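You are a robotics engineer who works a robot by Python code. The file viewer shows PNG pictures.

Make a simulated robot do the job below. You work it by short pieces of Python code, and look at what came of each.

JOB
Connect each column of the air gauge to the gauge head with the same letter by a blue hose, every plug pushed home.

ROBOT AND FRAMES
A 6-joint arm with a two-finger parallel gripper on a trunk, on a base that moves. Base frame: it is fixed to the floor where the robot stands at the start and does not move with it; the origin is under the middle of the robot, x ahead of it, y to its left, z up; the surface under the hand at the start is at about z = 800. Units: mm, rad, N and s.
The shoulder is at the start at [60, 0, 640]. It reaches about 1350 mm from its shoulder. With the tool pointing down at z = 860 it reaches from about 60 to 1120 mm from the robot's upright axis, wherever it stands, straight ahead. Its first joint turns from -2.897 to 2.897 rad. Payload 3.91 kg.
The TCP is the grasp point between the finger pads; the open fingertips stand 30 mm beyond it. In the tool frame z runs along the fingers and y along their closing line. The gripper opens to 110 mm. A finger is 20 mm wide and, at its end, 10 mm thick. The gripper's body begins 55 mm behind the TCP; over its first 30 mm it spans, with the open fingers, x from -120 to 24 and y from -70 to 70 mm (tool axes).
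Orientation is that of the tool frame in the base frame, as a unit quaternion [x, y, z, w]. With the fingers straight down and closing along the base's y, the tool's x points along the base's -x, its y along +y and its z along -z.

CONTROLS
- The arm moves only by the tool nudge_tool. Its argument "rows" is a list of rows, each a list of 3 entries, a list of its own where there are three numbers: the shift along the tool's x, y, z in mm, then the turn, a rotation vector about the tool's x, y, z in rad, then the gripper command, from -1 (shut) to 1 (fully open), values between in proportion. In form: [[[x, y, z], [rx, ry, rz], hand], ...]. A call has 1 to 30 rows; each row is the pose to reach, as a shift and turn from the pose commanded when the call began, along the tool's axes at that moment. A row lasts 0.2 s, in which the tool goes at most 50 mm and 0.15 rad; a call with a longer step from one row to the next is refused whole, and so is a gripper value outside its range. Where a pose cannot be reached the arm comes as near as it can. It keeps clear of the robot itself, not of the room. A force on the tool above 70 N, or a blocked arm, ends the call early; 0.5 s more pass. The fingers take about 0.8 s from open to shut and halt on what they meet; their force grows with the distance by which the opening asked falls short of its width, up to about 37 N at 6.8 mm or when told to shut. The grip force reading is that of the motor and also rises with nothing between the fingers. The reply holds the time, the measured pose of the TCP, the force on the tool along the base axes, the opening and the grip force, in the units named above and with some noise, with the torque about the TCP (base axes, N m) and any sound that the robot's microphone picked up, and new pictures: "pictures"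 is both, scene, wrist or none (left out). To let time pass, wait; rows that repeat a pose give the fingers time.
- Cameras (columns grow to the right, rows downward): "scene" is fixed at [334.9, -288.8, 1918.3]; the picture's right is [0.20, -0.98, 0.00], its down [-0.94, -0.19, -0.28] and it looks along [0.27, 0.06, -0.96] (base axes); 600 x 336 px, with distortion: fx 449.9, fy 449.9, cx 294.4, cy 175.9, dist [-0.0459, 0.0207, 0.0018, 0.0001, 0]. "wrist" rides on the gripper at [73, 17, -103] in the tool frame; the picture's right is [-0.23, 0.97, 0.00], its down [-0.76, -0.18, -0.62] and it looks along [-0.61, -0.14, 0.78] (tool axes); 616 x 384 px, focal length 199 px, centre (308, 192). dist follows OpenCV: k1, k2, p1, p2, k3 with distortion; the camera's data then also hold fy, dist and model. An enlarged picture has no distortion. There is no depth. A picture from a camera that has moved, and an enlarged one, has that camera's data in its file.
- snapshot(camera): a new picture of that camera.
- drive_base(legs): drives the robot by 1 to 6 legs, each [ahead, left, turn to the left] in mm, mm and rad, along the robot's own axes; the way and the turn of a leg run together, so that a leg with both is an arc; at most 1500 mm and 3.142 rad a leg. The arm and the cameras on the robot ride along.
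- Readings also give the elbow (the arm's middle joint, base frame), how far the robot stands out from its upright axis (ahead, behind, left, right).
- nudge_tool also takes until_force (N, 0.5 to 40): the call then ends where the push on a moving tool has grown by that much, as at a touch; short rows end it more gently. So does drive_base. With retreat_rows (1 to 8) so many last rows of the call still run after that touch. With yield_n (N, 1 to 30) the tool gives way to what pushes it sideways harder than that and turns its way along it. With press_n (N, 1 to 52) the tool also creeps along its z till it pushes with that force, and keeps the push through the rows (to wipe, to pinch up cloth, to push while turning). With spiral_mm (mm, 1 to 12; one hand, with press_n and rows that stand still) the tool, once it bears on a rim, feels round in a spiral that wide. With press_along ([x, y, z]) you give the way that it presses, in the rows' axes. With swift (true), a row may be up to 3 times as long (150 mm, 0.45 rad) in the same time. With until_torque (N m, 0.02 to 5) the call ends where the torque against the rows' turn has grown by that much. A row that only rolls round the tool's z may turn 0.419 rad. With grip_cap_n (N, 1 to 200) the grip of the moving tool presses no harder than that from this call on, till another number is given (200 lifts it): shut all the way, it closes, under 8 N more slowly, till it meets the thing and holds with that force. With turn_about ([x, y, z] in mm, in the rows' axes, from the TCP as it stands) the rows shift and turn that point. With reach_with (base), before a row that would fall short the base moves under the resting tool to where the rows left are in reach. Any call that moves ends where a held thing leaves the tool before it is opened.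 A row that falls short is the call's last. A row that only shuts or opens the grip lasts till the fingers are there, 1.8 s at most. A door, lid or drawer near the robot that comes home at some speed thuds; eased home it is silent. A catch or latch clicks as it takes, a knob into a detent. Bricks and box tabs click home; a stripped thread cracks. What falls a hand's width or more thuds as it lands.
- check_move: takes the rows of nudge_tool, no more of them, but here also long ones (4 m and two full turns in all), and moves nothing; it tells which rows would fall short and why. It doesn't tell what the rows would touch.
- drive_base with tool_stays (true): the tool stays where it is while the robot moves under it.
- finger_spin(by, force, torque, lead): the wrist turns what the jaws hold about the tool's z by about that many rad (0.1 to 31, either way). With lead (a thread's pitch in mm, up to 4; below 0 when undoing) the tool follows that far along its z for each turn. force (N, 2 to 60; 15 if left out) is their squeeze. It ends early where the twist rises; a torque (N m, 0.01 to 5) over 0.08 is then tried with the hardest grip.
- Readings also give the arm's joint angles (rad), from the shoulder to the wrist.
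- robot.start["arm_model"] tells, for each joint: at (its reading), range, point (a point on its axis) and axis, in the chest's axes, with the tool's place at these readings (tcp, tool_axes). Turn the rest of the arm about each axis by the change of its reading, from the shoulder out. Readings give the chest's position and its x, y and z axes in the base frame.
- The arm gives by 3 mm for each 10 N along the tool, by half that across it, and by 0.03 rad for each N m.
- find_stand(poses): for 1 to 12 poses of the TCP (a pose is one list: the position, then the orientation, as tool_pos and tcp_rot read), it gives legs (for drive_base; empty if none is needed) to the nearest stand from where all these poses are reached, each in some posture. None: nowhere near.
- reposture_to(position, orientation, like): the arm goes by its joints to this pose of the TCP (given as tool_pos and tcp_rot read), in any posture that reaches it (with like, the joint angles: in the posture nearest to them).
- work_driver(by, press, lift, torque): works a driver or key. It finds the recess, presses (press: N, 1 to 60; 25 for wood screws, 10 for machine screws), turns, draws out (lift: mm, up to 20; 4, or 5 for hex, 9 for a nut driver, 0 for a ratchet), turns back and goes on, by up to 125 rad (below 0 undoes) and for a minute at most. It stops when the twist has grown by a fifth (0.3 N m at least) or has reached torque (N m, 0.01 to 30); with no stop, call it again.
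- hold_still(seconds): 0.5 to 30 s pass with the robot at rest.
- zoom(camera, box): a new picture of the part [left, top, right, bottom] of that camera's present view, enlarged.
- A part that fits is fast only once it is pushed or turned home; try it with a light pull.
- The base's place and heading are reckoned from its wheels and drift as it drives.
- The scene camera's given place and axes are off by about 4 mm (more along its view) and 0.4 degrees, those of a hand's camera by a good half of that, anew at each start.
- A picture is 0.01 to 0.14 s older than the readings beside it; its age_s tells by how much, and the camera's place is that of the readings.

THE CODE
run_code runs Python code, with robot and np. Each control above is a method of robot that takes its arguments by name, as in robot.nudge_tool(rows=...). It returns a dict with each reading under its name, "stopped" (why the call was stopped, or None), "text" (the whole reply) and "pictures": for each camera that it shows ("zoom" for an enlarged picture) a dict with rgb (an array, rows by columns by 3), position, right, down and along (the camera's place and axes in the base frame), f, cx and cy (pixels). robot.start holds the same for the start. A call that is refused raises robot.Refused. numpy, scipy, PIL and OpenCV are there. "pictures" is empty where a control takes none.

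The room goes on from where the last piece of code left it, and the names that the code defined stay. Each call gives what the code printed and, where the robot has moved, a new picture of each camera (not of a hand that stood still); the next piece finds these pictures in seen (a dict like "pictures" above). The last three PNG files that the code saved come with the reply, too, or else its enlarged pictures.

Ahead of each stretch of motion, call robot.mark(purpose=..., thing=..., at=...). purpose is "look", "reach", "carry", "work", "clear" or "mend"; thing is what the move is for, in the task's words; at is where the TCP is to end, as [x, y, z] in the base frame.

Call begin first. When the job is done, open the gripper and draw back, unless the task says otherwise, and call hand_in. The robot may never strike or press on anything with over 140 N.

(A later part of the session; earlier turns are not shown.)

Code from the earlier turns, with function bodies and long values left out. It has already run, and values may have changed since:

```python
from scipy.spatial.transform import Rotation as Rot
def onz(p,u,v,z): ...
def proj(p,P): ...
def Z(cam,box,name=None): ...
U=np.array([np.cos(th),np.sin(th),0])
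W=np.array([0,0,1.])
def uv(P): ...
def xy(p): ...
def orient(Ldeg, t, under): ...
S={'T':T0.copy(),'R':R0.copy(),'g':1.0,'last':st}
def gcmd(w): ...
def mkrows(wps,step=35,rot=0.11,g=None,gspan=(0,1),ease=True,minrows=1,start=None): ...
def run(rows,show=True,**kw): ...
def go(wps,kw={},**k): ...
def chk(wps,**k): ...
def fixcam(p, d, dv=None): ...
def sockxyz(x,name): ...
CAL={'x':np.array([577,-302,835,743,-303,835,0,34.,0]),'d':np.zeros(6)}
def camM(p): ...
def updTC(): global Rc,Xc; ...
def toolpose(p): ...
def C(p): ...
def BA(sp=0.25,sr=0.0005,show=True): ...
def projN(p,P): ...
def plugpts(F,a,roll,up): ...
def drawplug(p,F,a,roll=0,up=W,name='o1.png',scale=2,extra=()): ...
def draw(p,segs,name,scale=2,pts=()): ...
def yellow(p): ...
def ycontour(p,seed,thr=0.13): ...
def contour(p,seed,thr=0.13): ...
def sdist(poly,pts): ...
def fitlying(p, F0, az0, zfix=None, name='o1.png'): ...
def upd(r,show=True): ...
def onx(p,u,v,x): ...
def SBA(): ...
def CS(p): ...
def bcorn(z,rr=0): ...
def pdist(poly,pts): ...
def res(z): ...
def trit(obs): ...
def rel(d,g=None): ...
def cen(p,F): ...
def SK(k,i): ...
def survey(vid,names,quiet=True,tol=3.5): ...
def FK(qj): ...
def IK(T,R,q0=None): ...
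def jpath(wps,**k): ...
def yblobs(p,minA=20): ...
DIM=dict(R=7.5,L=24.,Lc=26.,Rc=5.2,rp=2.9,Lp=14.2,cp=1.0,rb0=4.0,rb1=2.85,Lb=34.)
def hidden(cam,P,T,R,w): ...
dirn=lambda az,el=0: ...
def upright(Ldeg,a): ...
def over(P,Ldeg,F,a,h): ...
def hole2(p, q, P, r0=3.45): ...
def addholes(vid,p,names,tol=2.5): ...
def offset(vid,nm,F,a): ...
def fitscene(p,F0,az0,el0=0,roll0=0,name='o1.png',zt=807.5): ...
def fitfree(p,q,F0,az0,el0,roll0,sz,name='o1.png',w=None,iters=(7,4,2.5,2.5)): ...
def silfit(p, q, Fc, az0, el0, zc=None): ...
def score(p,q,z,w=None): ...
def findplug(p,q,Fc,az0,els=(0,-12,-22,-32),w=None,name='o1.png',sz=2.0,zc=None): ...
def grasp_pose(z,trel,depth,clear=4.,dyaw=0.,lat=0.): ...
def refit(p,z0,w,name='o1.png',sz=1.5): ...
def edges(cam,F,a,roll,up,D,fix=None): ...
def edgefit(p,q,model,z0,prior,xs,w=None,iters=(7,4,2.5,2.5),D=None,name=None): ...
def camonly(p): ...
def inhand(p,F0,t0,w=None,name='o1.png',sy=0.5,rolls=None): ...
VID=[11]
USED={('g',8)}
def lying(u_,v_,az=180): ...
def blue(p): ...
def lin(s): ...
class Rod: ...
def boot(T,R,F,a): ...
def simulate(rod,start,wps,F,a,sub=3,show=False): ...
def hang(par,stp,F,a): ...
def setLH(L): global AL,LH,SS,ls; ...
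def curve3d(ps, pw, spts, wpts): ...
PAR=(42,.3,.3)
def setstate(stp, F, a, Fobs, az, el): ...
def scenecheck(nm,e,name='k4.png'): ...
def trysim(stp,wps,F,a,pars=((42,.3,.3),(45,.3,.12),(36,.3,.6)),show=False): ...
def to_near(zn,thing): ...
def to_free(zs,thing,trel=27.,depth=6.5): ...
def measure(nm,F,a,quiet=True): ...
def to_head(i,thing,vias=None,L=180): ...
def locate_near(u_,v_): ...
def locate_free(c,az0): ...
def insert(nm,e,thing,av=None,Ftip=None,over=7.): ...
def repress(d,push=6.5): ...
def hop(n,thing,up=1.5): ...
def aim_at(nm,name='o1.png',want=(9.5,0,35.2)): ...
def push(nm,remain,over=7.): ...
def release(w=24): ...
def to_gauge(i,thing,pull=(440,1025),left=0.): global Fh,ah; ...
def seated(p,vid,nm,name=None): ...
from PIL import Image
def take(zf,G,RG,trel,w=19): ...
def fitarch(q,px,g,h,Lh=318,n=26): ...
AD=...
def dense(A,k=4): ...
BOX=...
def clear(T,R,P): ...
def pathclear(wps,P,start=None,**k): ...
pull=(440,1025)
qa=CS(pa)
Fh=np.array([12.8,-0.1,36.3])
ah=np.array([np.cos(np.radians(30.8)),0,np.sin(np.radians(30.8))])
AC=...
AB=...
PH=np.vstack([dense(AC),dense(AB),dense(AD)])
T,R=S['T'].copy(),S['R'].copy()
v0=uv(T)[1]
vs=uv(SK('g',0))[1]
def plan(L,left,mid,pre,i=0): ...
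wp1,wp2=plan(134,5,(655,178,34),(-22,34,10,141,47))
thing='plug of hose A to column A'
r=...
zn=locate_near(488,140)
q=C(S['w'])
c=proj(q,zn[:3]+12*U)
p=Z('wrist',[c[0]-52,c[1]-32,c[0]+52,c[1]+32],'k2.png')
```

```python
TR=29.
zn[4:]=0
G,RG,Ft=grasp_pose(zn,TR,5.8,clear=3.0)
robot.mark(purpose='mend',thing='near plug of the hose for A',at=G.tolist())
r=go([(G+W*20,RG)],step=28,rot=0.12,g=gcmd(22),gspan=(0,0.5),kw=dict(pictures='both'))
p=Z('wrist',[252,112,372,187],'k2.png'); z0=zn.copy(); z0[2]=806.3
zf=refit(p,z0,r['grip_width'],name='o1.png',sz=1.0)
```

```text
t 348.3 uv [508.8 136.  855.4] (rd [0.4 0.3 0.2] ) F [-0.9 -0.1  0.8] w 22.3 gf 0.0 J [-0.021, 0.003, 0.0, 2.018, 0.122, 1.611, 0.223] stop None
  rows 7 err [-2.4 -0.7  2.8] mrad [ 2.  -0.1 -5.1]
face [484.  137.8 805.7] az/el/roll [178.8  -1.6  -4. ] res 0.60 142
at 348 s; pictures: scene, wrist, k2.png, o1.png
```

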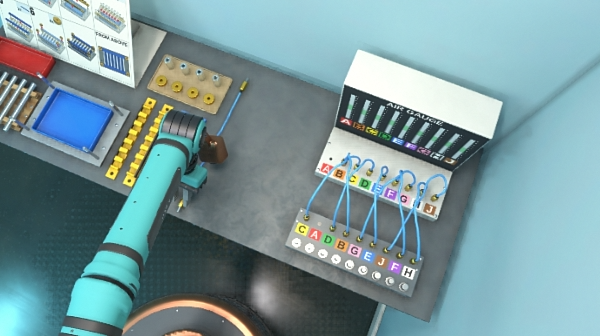

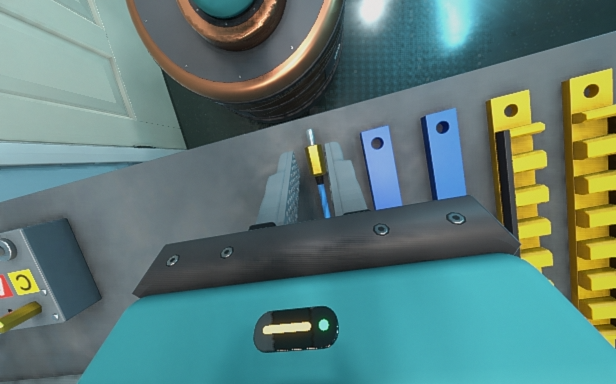

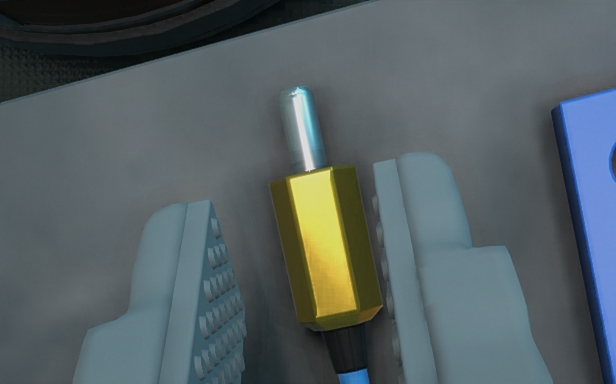

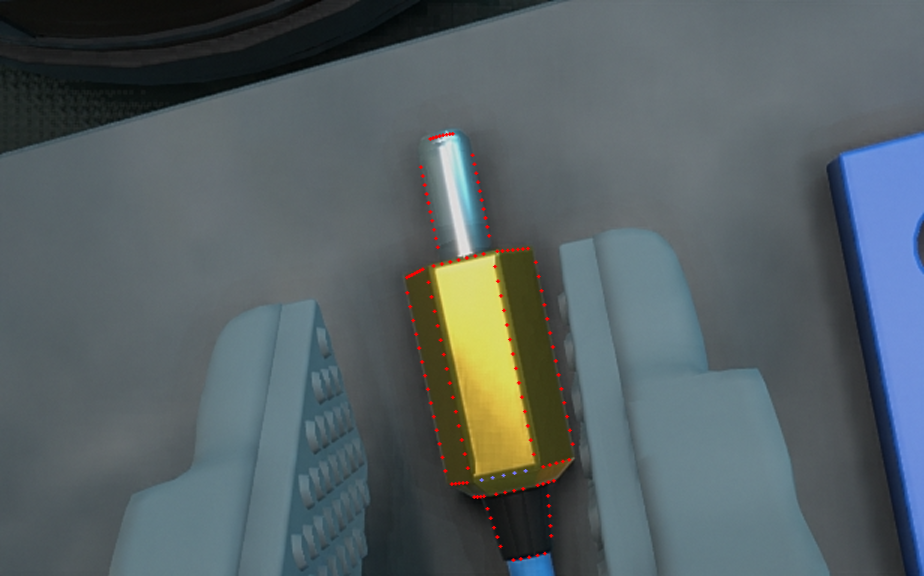

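```python
G,RG,Ft=grasp_pose(np.r_[zf[:4],0,0],TR,5.5,clear=3.0); print(uv(G),uv(G-S['T']))
d=G-S['T']; n=5; dR=(Rot.from_matrix(S['R']).inv()*Rot.from_matrix(RG)).as_rotvec()
fr=[.28,.56,.78,.91,1.]
rows=[[(S['R'].T@np.r_[d[:2]*min(1,2*f),d[2]*f]).round(2).tolist(),(dR*min(1,2*f)).round(5).tolist(),S['g']] for f in fr]
r=run(rows,until_force=3,pictures='wrist')
def before():
    p=Z('wrist',[252,114,372,189]); z=refit(p,zf,S['last']['grip_width'],name='o2.png')
    Fi=S['R'].T@(z[:3]-S['T']); ai=S['R'].T@dirn(z[3],z[4]); t=np.arctan2(ai[2],ai[0])
    print(' F',Fi,'mid y %.1f trel %.1f clear %.1f depth %.1f'%((Fi-13*ai)[1],np.degrees(t),(Fi-[10,0,30])@ai,(Fi-[-10,0,30])@[np.sin(t),0,-np.cos(t)]),'low corner z',uv(S['T']+S['R']@[-10,0,30])[2]); return Fi,ai
Fi,ai=before()
```

```text
[510.3 137.3 831.3] [  1.5   1.3 -24.1]
t 349.8 uv [511.1 137.2 830.8] (rd [0.8 0.1 0.2] ) F [0.8 1.  2.1] w 22.1 gf 0.1 J [-0.026, 0.023, 0.0, 2.042, 0.117, 1.571, 0.208] stop None
face [485.  137.4 805.7] az/el/roll [178.8  -1.9  -3.1] res 0.40 132
 F [10.6 -0.2 34.7] mid y -0.3 trel 31.0 clear 2.9 depth 6.6 low corner z 799.7454828440311
at 350 s; pictures: scene, wrist, o2.png
```

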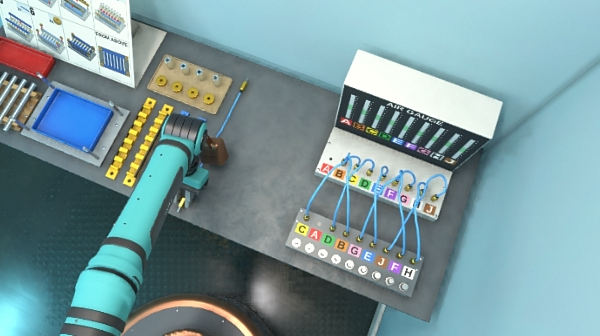

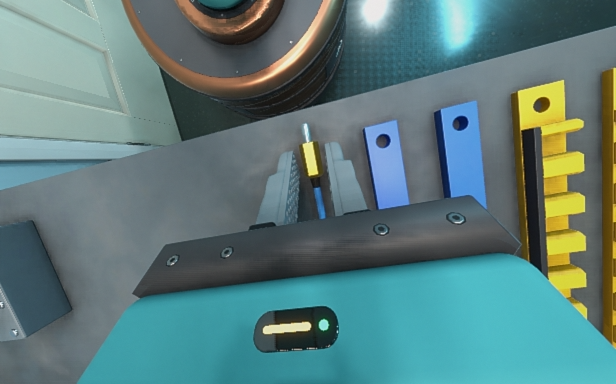

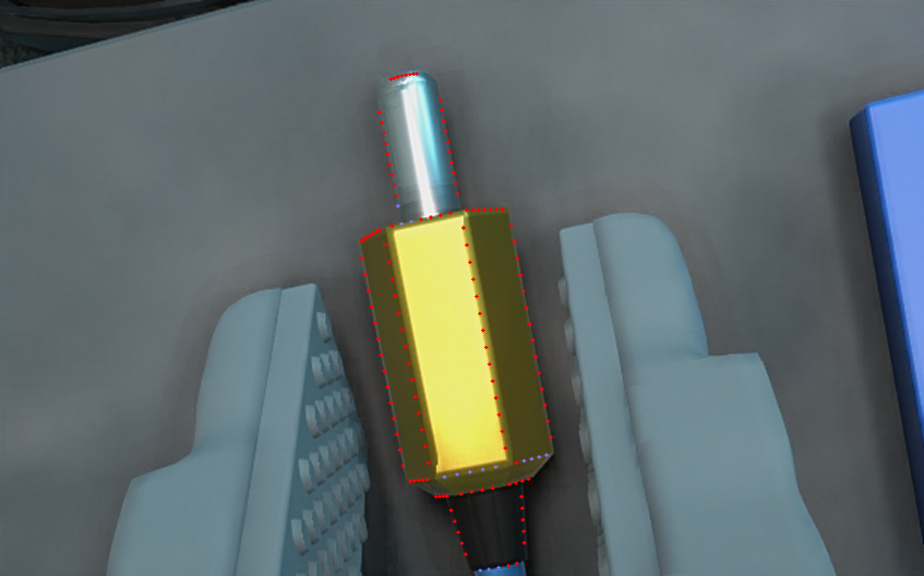

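```python
r=run([rel(W*0.3,-1)],pictures='wrist')
p=Z('wrist',[252,114,372,189]); res_=inhand(p,Fi,29.5)
```

```text
t 350.3 uv [512.6 136.9 831.6] (rd [-0.7 -0.1 -0.6] ) F [-1.  -1.7  4. ] w 13.3 gf 37.6 J [-0.026, 0.024, 0.0, 2.042, 0.115, 1.571, 0.208] stop None
F [10.18 -0.19 35.26] pitch/yaw/roll [28.39  0.52 -2.7 ] clear 2.7 depth 5.0 tip [22.49 -0.06 41.91] spread [0.32 0.04 0.43] res 0.34 104
at 350 s; pictures: scene, wrist, o1.png
```

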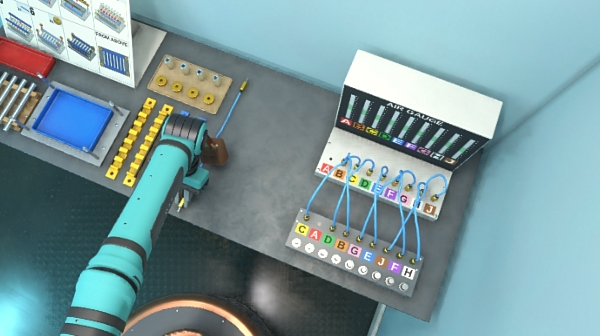

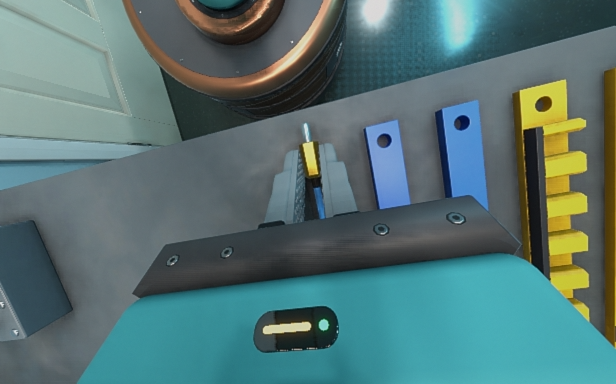

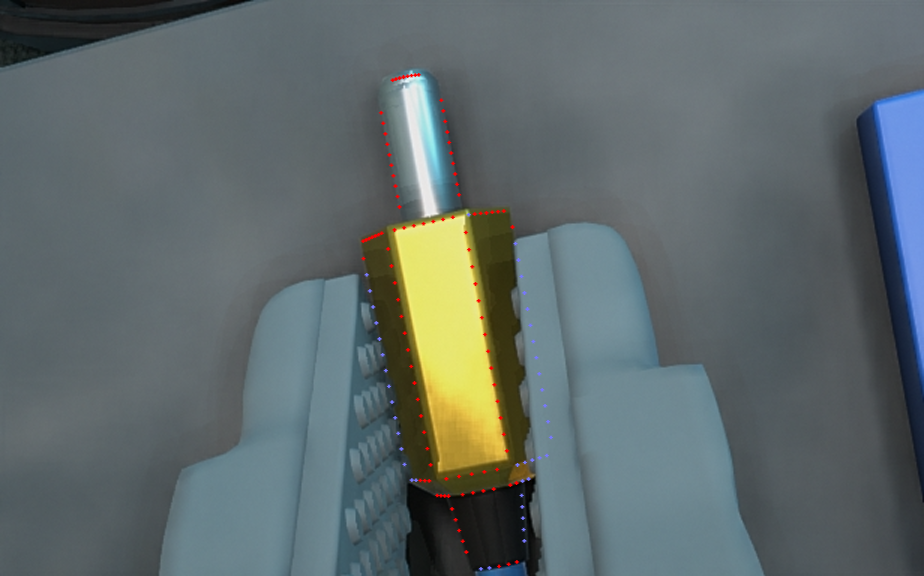

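```python
Fh=np.array([10.8,-0.1,34.6]); ah=np.array([np.cos(np.radians(29)),0,np.sin(np.radians(29))])
T,R=S['T'].copy(),S['R'].copy(); v0=uv(T)[1]; pull=(436,1025)
wp1,wp2=plan(134,5,(655,178,34),(-22,34,10,141,47))
wp1[0]=(T+xy([-2,-2,40]),orient(-1,26,False))
rod=Rod(*PAR).init(*boot(T,R,Fh,ah)); simulate(rod,(T,R),wp1+wp2,Fh,ah,sub=2); print('model',rod.plug().round()); jpath(wp1+wp2,step=25,rot=0.125)
robot.mark(purpose='carry',thing=thing,at=wp2[-1][0].tolist())
r=go(wp1,step=24,rot=0.11,kw=dict(pictures='wrist'))
if not r['stopped']: r=go(wp2,step=19,rot=0.125,kw=dict(pictures='both'))
print(S['last']['stopped'],S['last']['grip_width'])
if not S['last']['stopped']:
    F2,a2_,e,av=measure(('g',0),Fh,ah)
    vid=VID[0]-1; p=Z('wrist',[242,86,362,161]); q=fixcam(p,CAL['d'],CAL['dv'].get(vid)); segs=[]
    for i in range(3):
        g=[sockxyz(CAL['x'],('g',i))+3.1*dirn(t) for t in np.arange(25)*np.pi/12]; segs+=[(a,b,(255,0,0)) for a,b in zip(g[:-1],g[1:])]
    draw(q,segs,'k4.png',scale=2)
```

```text
model [708. 114. 807.  98. -17.]
n 34 min [-0.05 -0.43  1.97 -1.44  0.55 -0.85] max [0.42 0.02 2.11 0.27 1.62 1.83] maxstep [0.08 0.08 0.02 0.25 0.1  0.28]
t 355.3 uv [590.7 -64.2 947.4] (rd [-1.3  0.7  0.7] ) F [-0.   0.6  0.4] w 13.3 gf 37.3 J [0.41, -0.164, 0.0, 1.977, 0.213, 1.127, -0.85] stop None
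  rows 21 err [ 0.7 -0.5 -0.6] mrad [-4.2 -7.   3.6]
t 359.0 uv [ 723.  -150.4  883.2] (rd [-1.3 -0.9  0.1] ) F [-0.5 -1.3 -0.6] w 13.3 gf 37.2 J [0.257, 0.0, 0.0, 2.122, -1.438, 0.639, 1.829] stop None
  rows 15 err [-0.4  0.3 -1.8] mrad [ 2.8  3.6 -2.7]
None 13.3
dv [-0.89 -0.77  0.27] [('g', 0)]
F [11.52 -0.07 33.44] pitch/yaw/roll [29.02 -0.1  -0.17] clear 3.0 depth 7.4 tip [23.77 -0.1  40.23] spread [0.   0.   0.01] res 0.24 105
 tip moved in hand [ 0.7  0.  -1.2]
 old:tip-socket uv [-1.64 -0.51  7.85] in L,y [ 0.77 -1.54] axis [ -0.21   0.16 -57.3 ]
 new:tip-socket uv [-2.58  0.48  7.78] in L,y [ 2.13 -1.53] axis [ -0.26   0.07 -57.3 ]
at 359 s; pictures: scene, wrist, o1.png, k4.png
```

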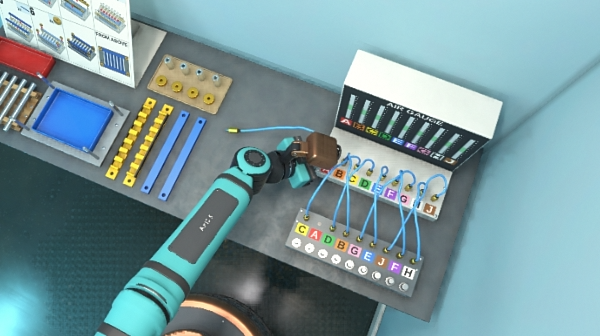

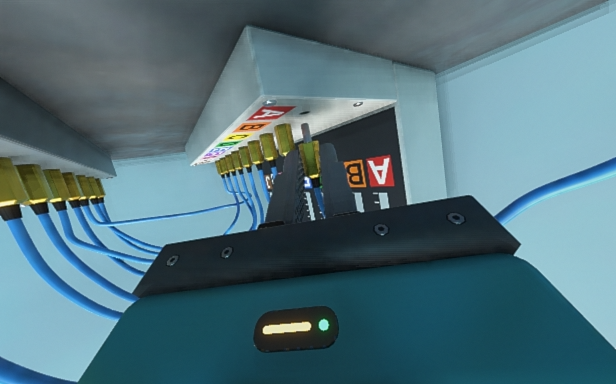

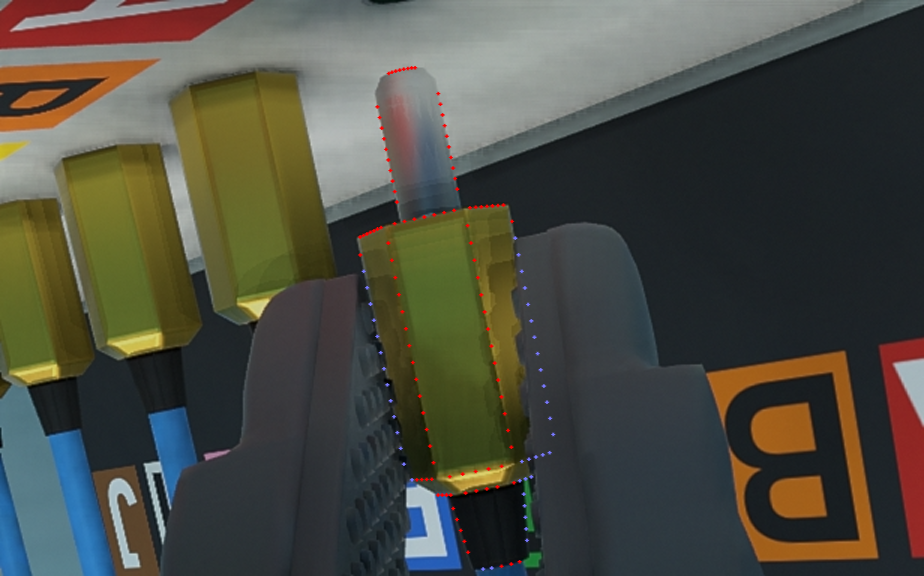

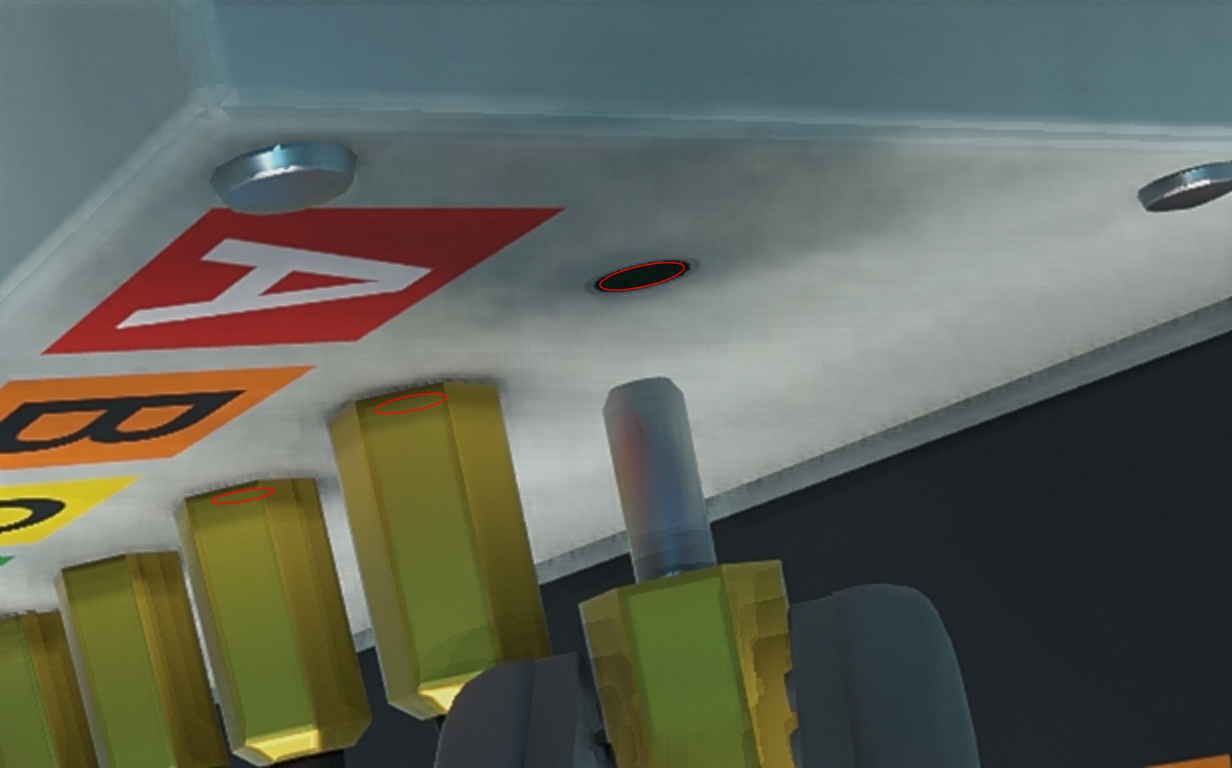

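```python
p=Z('wrist',[236,112,316,172]); q=fixcam(p,CAL['d'],CAL['dv'].get(vid))
D2={**DIM,'rp':0.01,'Lp':1.6,'cp':0.0}; mdl=lambda z:(z[:3],-W,z[3],U,D2)
seated(p,vid,('g',1),name='c1.png'); seated(p,vid,('g',2),name='c2.png')
for i in (1,2):
    P=sockxyz(CAL['x'],('g',i))
    for ro in (0,15,30,45):
        z,md,n=edgefit(p,q,mdl,np.r_[P-0.2*W,np.radians(ro)],lambda z:np.r_[(z[:2]-P[:2])/3,(z[2]-P[2]+.2)/3],[1,1,1,.05],iters=(5,3,2.5))
        with np.printoptions(precision=2): print(i,ro,uv(z[:3]-P),round(np.degrees(z[3]),1),round(md,2),n)
```

```text
('g', 1) face above plate 0.19 (score 0.58) | next 1.11 (0.40)
('g', 2) face above plate 0.05 (score 0.77) | next 2.11 (0.44)
1 0 [ 2.32 -3.54 -1.13] -4.6 0.61 101
1 15 [-1.38  2.47  0.38] 14.2 0.51 75
1 30 [-1.52  2.38  0.36] 41.3 0.7 85
1 45 [-0.58  1.18  0.24] 49.2 0.63 105
2 0 [ 0.09 -0.03  0.03] -5.7 0.6 105
2 15 [0.2  0.22 0.05] 18.1 0.7 111
2 30 [0.18 0.24 0.05] 18.1 0.7 111
2 45 [0.14 0.35 0.07] 44.0 0.44 123
at 359 s; pictures: c1.png, c2.png
```

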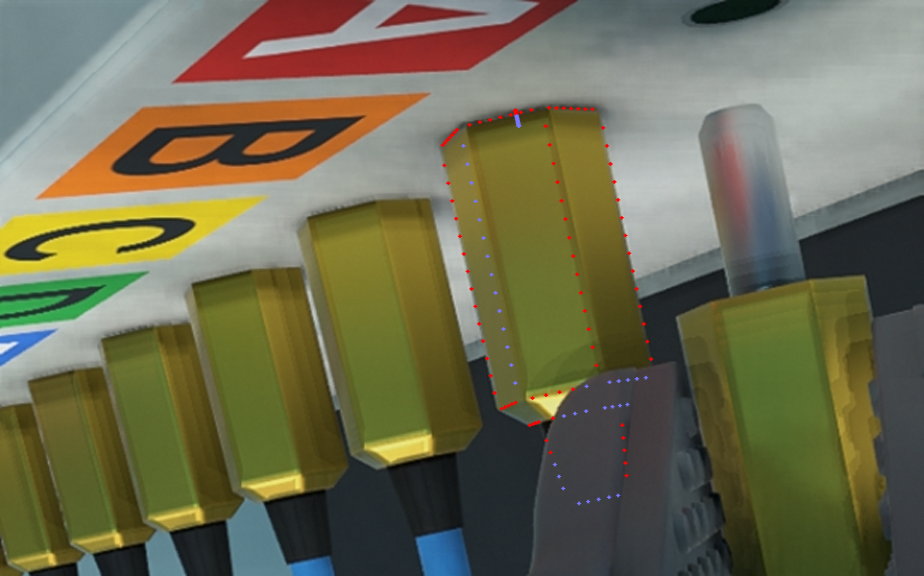

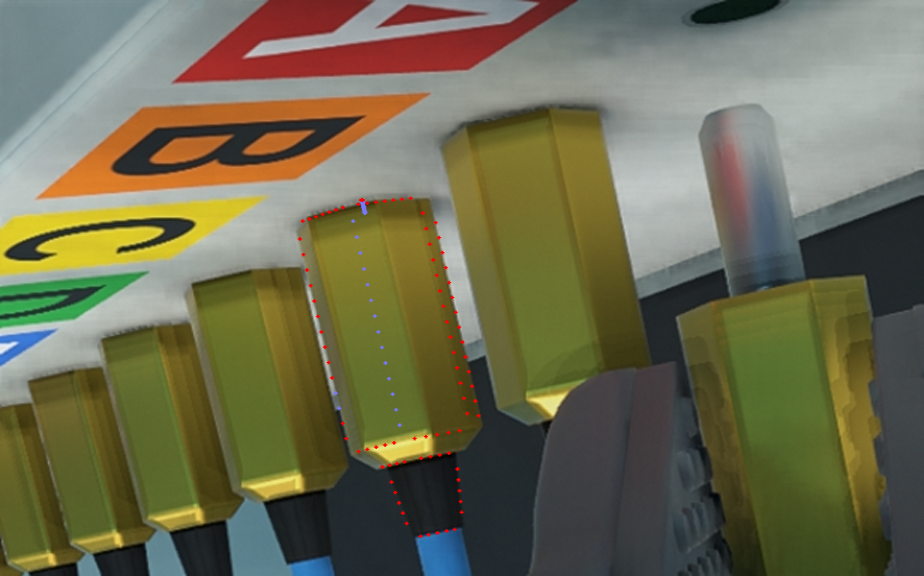

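```python
def push(nm,remain,over=7.):
    T0_=S['T'].copy(); Fl=np.array(S['last']['wrist_force'],float); Fl[2]=0; lat=Fl/3. if np.linalg.norm(Fl)>2 else np.zeros(3)
    pre=max(0,S['last']['wrist_force'][2])/2.
    r=run([rel(lat-W*d) for d in np.linspace(0,remain+over-pre,5)[1:]],until_force=24,pictures='wrist')
    snap='snap' in r['text']; print(' left %.1f'%(remain-(T0_-S['T'])[2]),'snap',snap,[l for l in r['text'].split('\n') if 'heard' in l])
    if not snap: return False
    z1_=S['T'][2]; up=min(11,(max(0,r['wrist_force'][2])+3.5)/(2.7 if nm[0]=='h' else 2.45))
    r=run([rel(W*up*.6),rel(W*up)],pictures='wrist')
    print(' pull %.1f N, rose %.1f'%(-r['wrist_force'][2],S['T'][2]-z1_),[l for l in r['text'].split('\n') if 'heard' in l]); USED.add(nm)
    return True
ok=insert(('g',0),e-0.45*dirn(np.radians(134)),thing,av,F2+14*a2_); print(ok)
zs=locate_free((233,131),102)
```

```text
t 360.7 uv [ 724.7 -152.   872.7] (rd [-1.5  1.4  0.2] ) F [ 0.9 -0.6  1.9] w 13.3 gf 37.2 J [0.257, 0.012, 0.0, 2.133, -1.477, 0.637, 1.873] stop None
 entered by 2.7
t 361.9 uv [ 723.9 -151.   860.7] (rd [-1.8  1.2  0.5] ) F [-0.3 -3.5 21.9] w 13.3 gf 37.2 J [0.253, 0.026, 0.0, 2.147, -1.531, 0.646, 1.936] stop None
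 left -0.7 snap True ['heard: snap']
t 362.8 uv [ 723.5 -151.5  861.8] (rd [ 0.2 -0.3  0.3] ) F [ 0.9 -1.3 -5.4] w 13.3 gf 36.7 J [0.257, 0.021, 0.0, 2.142, -1.491, 0.635, 1.894] stop None
 pull 5.4 N, rose 1.1 []
True
  cand 0.518 0.35 [731.3 116.4 783.1] [109.7 -14.4 -12.6]
  cand 0.515 0.45 [723.3 108.5 809.3] [108.6 -17.3 -13.1]
  cand 0.514 0.48 [722.8 107.9 811. ] [108.5 -17.5 -13.1]
face [731.3 116.4 783.2] az/el/roll [109.7 -14.5 -12.6] res 0.35 142
FREE [723.7 108.9 807.9] [108.7 -17.1 -13. ]
at 363 s; pictures: scene, wrist, k1.png
```

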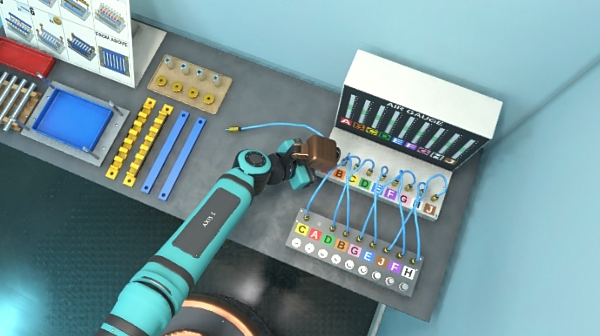

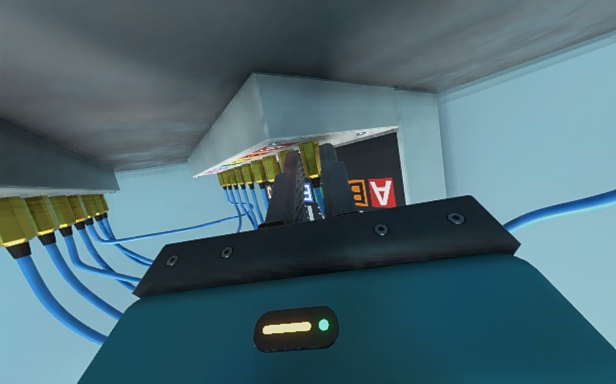

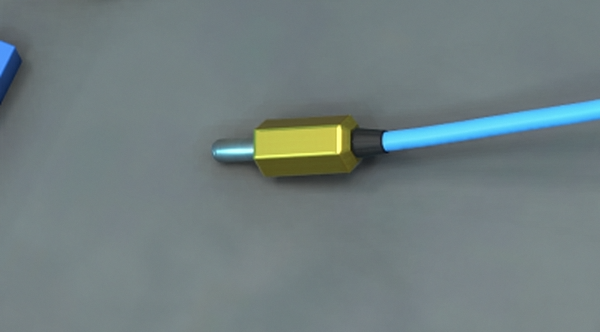

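```python
k2=to_free(zs,'free plug of hose A',trel=28,depth=8.5)
zf=refit(k2,zs,22.5)
```

```text
G [729.7  91.3 837.4] housing [772.2 -34.5 865.8] tips [np.float64(806.0), np.float64(809.8)]
n 15 min [ 0.07 -0.07  1.72 -1.49  0.64  1.25] max [0.25 0.19 2.17 0.19 1.28 1.9 ] maxstep [0.04 0.05 0.07 0.21 0.09 0.16]
t 367.4 uv [729.6  92.8 865.4] (rd [ 0.2 -1.3  0.5] ) F [-0.3  0.5  0.1] w 22.5 gf 0.0 J [0.129, 0.178, 0.0, 1.744, 0.185, 1.272, 1.257] stop None
  rows 15 err [-0.1  1.6 -2. ] mrad [-7.2  1.7 -5.1]
face [724.3 110.9 806. ] az/el/roll [108.6 -19.  -15.2] res 0.31 127
at 367 s; pictures: scene, wrist, k2.png, o1.png
```

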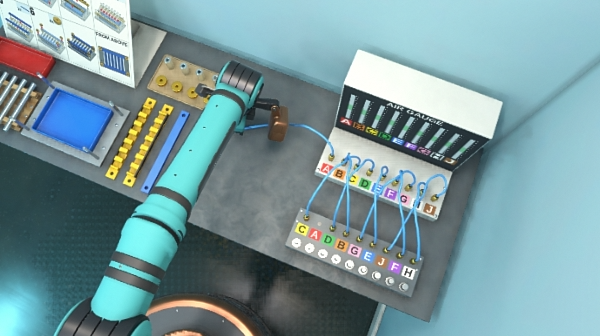

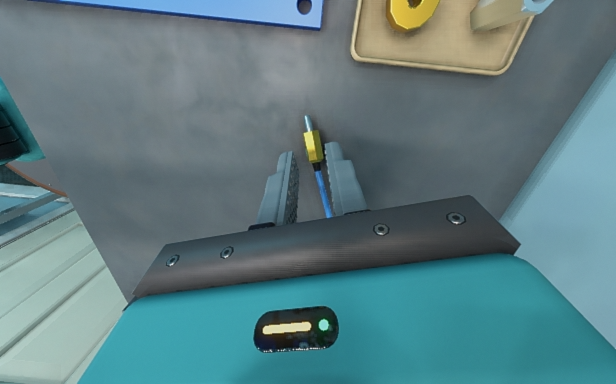

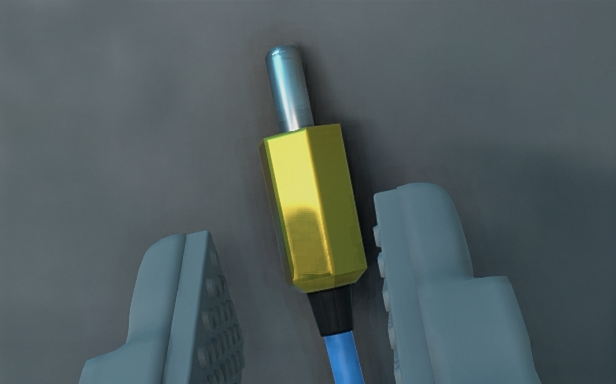

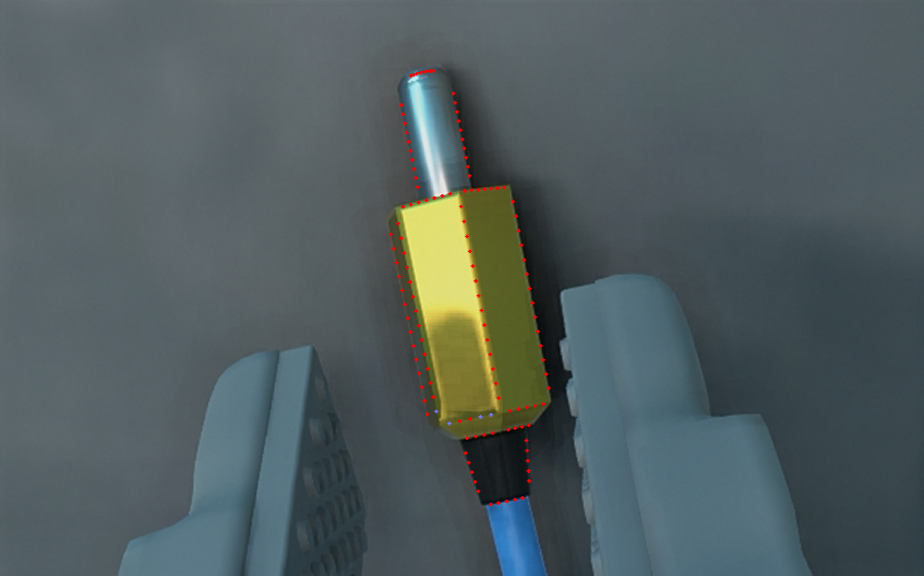

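```python
G,RG,Ft=grasp_pose(zf,28.5,9.2,clear=3.6,dyaw=-6)
print(uv(G),uv(G-S['T']),'tips',[uv(G+RG@[x,0,30])[2].round(1) for x in(-10,10)])
res_=take(zf,G,RG,28.5,w=None)
if res_ is not None:
    Fh,ah,zh=res_; T,R=S['T'].copy(),S['R'].copy(); Th,Rh=over(SK('h',1),180,Fh,ah,10.5)
    BOX['finger']=([-10,-19,-55],[10,19,30]); BOX['plug']=([5,-7,24],[28,7,41])
    PL=np.vstack([SK('h',i)+np.outer(np.arange(0,34,3),W) for i in (0,2,3)]); PH2=np.vstack([PH,PL])
    for vias in ([(xy([632,-10,925]),orient(151,20,True)),(xy([556,-105,952]),orient(178,42,True)),(xy([545,-170,954]),orient(182,56,True)),(Th+xy([-3,2,40]),Rh)],):
        wp=[(T+xy([-4,-4,36]),R)]+vias+[(Th,Rh)]; jpath(wp,step=25,rot=0.12); print(pathclear(wp,PH2))
```

```text
[729.6  93.7 835.5] [ -0.1   0.8 -30. ] tips [np.float64(804.2), np.float64(807.5)]
t 369.1 uv [729.6  93.5 836.4] (rd [ 0.3 -1.1 -0.1] ) F [-0.2  1.   0.9] w 22.5 gf 0.2 J [0.124, 0.185, 0.0, 1.791, 0.178, 1.192, 1.346] stop None
face [723.4 109.7 806.2] az/el/roll [108.8 -19.8 -14. ] res 0.24 129
 before closing: F [12.  -2.4 32.6] mid y -1.1 trel 29.4 clear 3.2 depth 8.5
t 369.7 uv [729.4  93.1 836.3] (rd [ 0.4 -1.2 -0. ] ) F [-0.3  0.9  0.1] w 12.2 gf 36.7 J [0.126, 0.185, 0.0, 1.789, 0.178, 1.192, 1.344] stop None
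F [13.01 -0.27 32.63] pitch/yaw/roll [25.78 -0.37 29.03] clear 3.9 depth 7.6 tip [25.61 -0.36 38.72] spread [0.   0.01 0.01] res 0.31 83
n 24 min [ 0.12 -0.36  1.74 -0.21  0.54 -1.9 ] max [0.8  0.19 2.39 1.61 1.27 1.35] maxstep [0.09 0.05 0.05 0.27 0.08 0.29]
{'finger': (11, [550.0, -203.0, 907.0]), 'plug': (15, [546.0, -182.0, 950.0])}
at 370 s; pictures: scene, wrist, o2.png, o1.png
```

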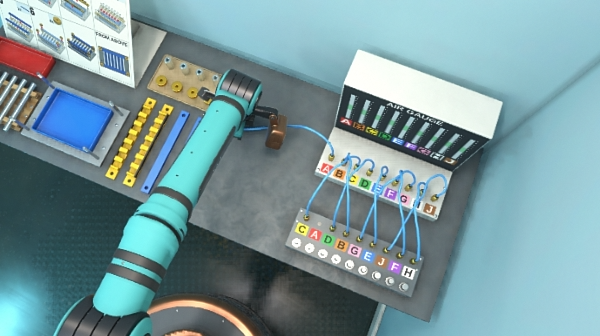

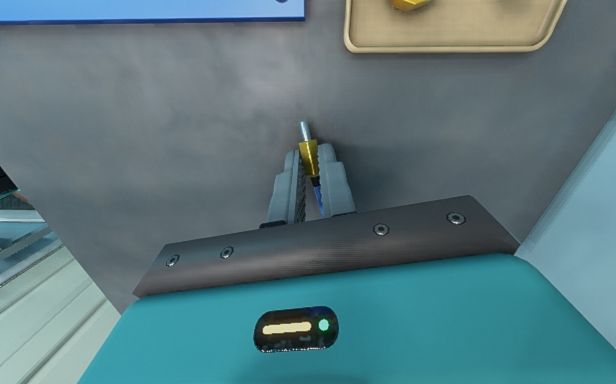

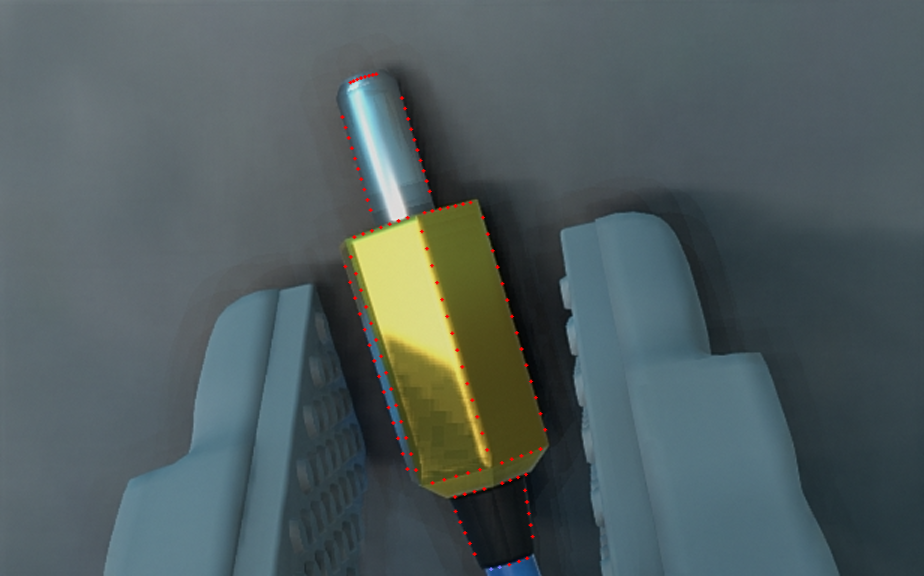

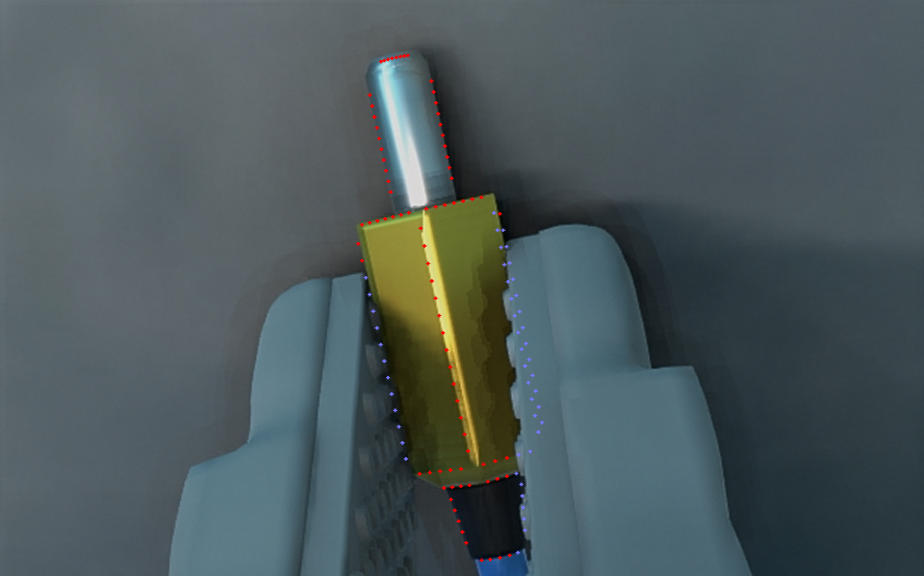

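```python
thing='free plug of hose A to head A'
to_head(1,thing,vias=vias)
print(S['last']['stopped'],S['last']['grip_width'])
if not S['last']['stopped']:
    F2,a2_,e,av=measure(('h',1),Fh,ah); scenecheck(('h',1),e)
```

```text
n 24 min [ 0.12 -0.36  1.74 -0.21  0.54 -1.9 ] max [0.8  0.19 2.39 1.61 1.27 1.35] maxstep [0.09 0.05 0.05 0.27 0.08 0.29]
t 374.7 uv [ 546.6 -192.9  937. ] (rd [-0.2 -1.6 -0.9] ) F [-0.1 -0.2  1.1] w 0.1 gf 25.3 J [0.794, -0.332, 0.0, 2.325, 1.318, 0.552, -1.585] stop stopped in row 23: the held thing left the tool; the commanded pose is now the measured one
  rows 24 err [-5.3 10.  51.4] mrad [ 1.9 38.  10.6]
[]
stopped in row 23: the held thing left the tool; the commanded pose is now the measured one 0.1
at 375 s; pictures: scene, wrist
```

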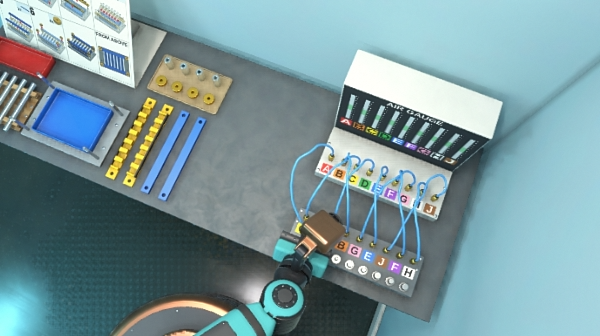

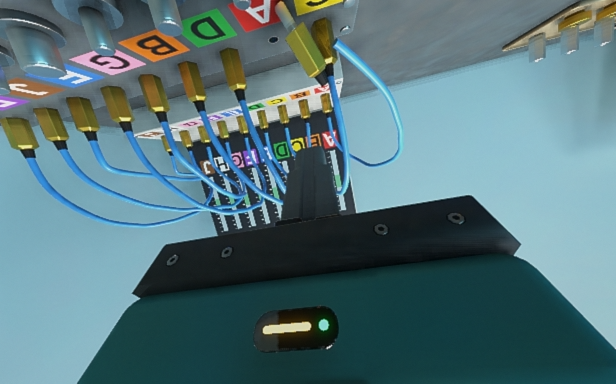

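```python
print(S['last']['text'])
pw1=Z('wrist',[240,0,400,100],'c1.png')
ps1=Z('scene',[270,190,350,250],'c2.png')
ps2=Z('scene',[270,130,380,250],'c3.png')
for f in ('c1.png','c2.png','c3.png'):
    im=Image.open(f); im.resize((im.width*2,im.height*2),Image.LANCZOS).save(f)
```

```text
t: 374.7
tool_pos: [498.5, -296.5, 936.1]
tcp_rot: [0.081, 0.854, -0.044, 0.513]
wrist_force: [-0.1, -0.2, 1.1]
wrist_torque: [-0.01, 0.0, -0.02]
grip_width: 0.1
grasp_force: 25.3
joint angles: [0.794, -0.332, 0.0, 2.325, 1.318, 0.552, -1.585]
elbow: [-40.4, 106.9, 1215.7]
joints allow a turn about the tool's z of: [4.538, -1.396]
robot x, y, heading: [-1.0, -0.5, 0.002]
stands out: [530.0, 305.0, 305.0, 364.0]
chest position: [61.0, -0.7, 639.0]
chest axes: [[1.0, -0.0001, -0.0011], [0.0001, 1.0, 0.0001], [0.0011, -0.0001, 1.0]]
stopped in row 23: the held thing left the tool; the commanded pose is now the measured one
at 376 s; pictures: c1.png, c2.png, c3.png
```

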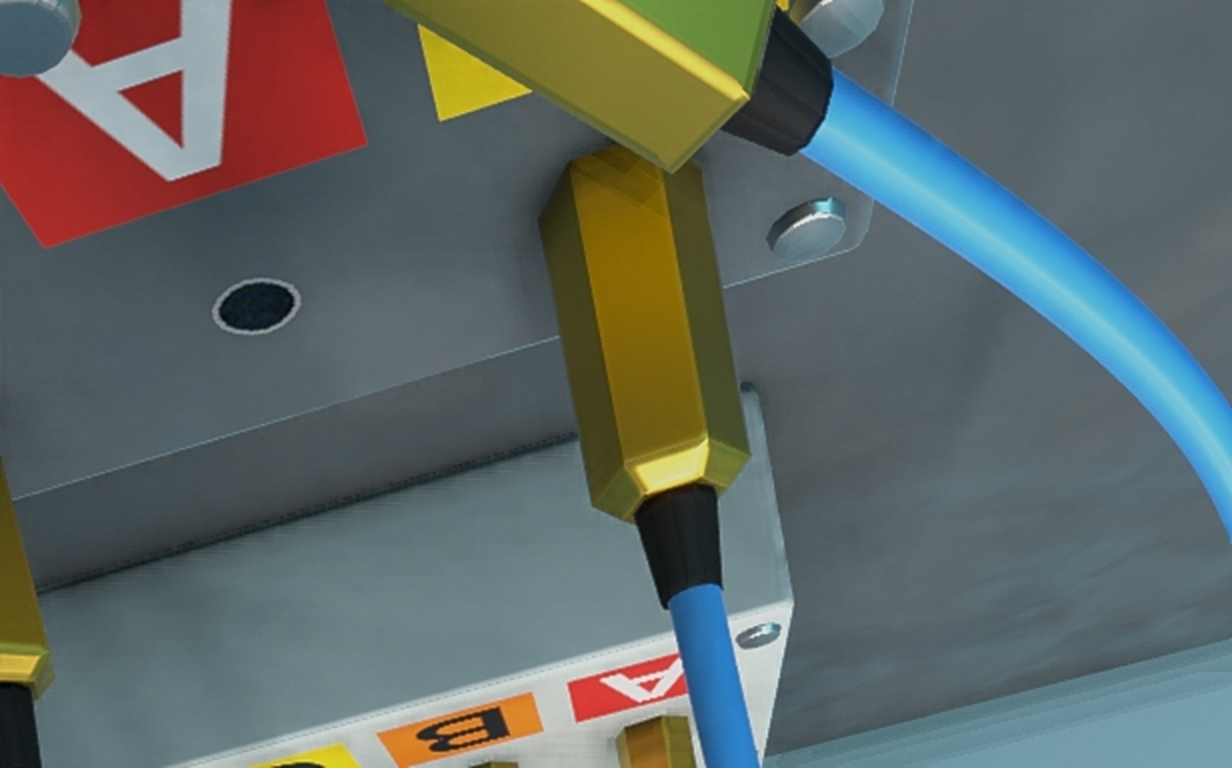

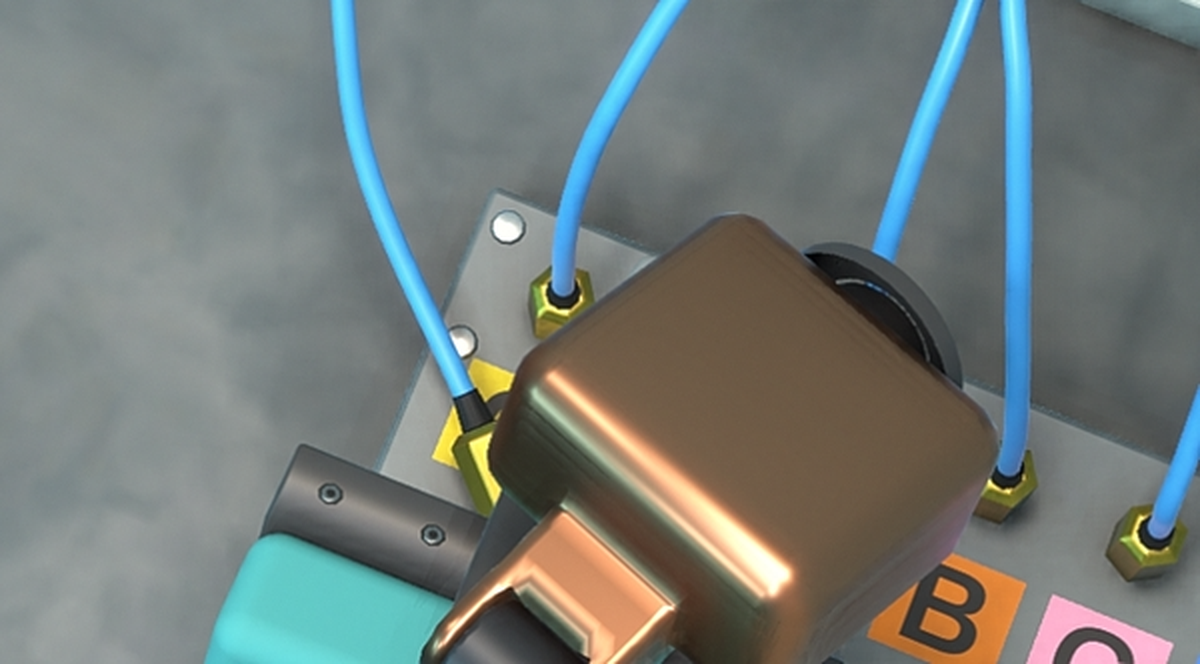

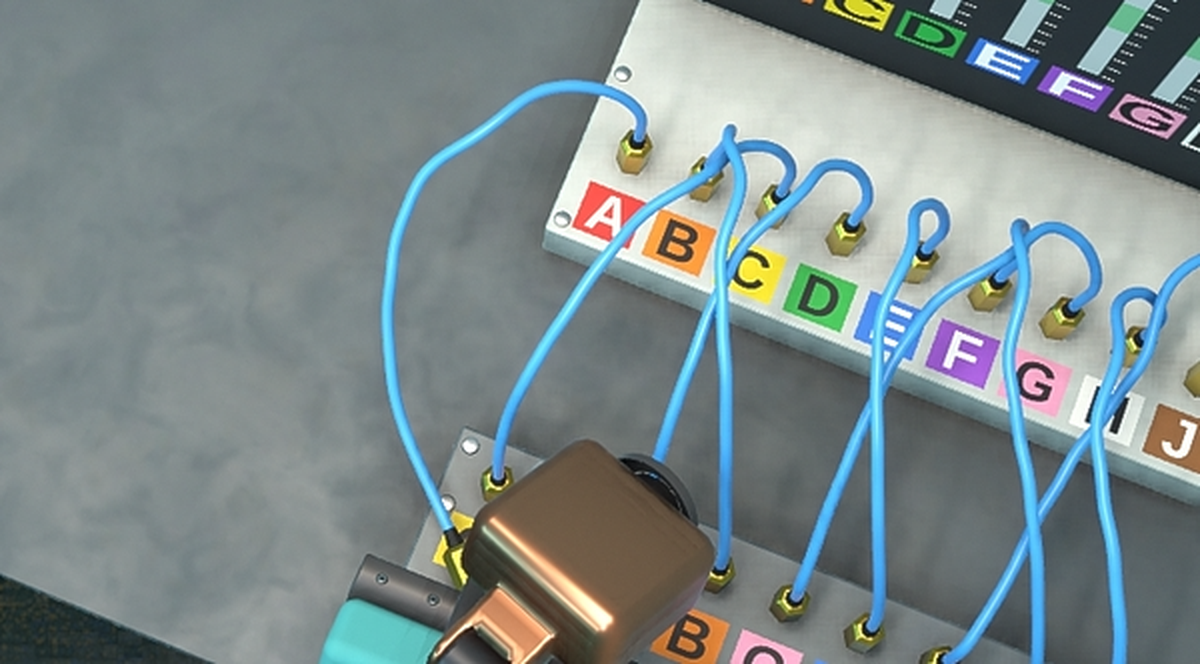

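```python
w=robot.snapshot(camera='wrist')['pictures']['wrist']; Image.fromarray(w['rgb']).resize((1232,768),Image.LANCZOS).save('w.png')
pw1=Z('wrist',[240,0,400,100]); ps1=Z('scene',[270,190,350,250])
Image.fromarray(ps1['rgb']).resize((1200,664),Image.LANCZOS).save('c2.png')
qw,qs=C(pw1),CS(ps1)
def ray(q,x,y):
    d=onz(q,x,y,700)-q['position']; return d/np.linalg.norm(d)
def tri(a,b):
    A=[];B=[]
    for q,(x,y) in ((qw,a),(qs,b)):
        d=ray(q,x,y); M=np.eye(3)-np.outer(d,d); A.append(M); B.append(M@q['position'])
    P=np.linalg.lstsq(np.vstack(A),np.concatenate(B),rcond=None)[0]; return P,[round(float(np.linalg.norm(M@P-b_)),1) for M,b_ in zip(A,B)]
Pb,er=tri((818/2,110/2),(461/2,394/2)); print('boot end',uv(Pb),er)
Ph,er=tri((745/2,70/2),(478/2,430/2)); print('boot root',uv(Ph),er)
print(uv(Ph-Pb))
```

```text
Traceback (most recent call last):
  File "code169", line 6, in ray
    d=onz(q,x,y,700)-q['position']; return d/np.linalg.norm(d)
      ~~~^^^^^^^^^^^
  File "code3", line 12, in onz
    o,d=ray(p,u,v); return o+d*(z-o[2])/d[2]
        ~~~^^^^^^^
  File "code169", line 6, in ray
    d=onz(q,x,y,700)-q['position']; return d/np.linalg.norm(d)
      ~~~^^^^^^^^^^^
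  File "code3", line 12, in onz
    o,d=ray(p,u,v); return o+d*(z-o[2])/d[2]
        ~~~^^^^^^^
RecursionError: maximum recursion depth exceeded
at 376 s; pictures: w.png, c2.png
```

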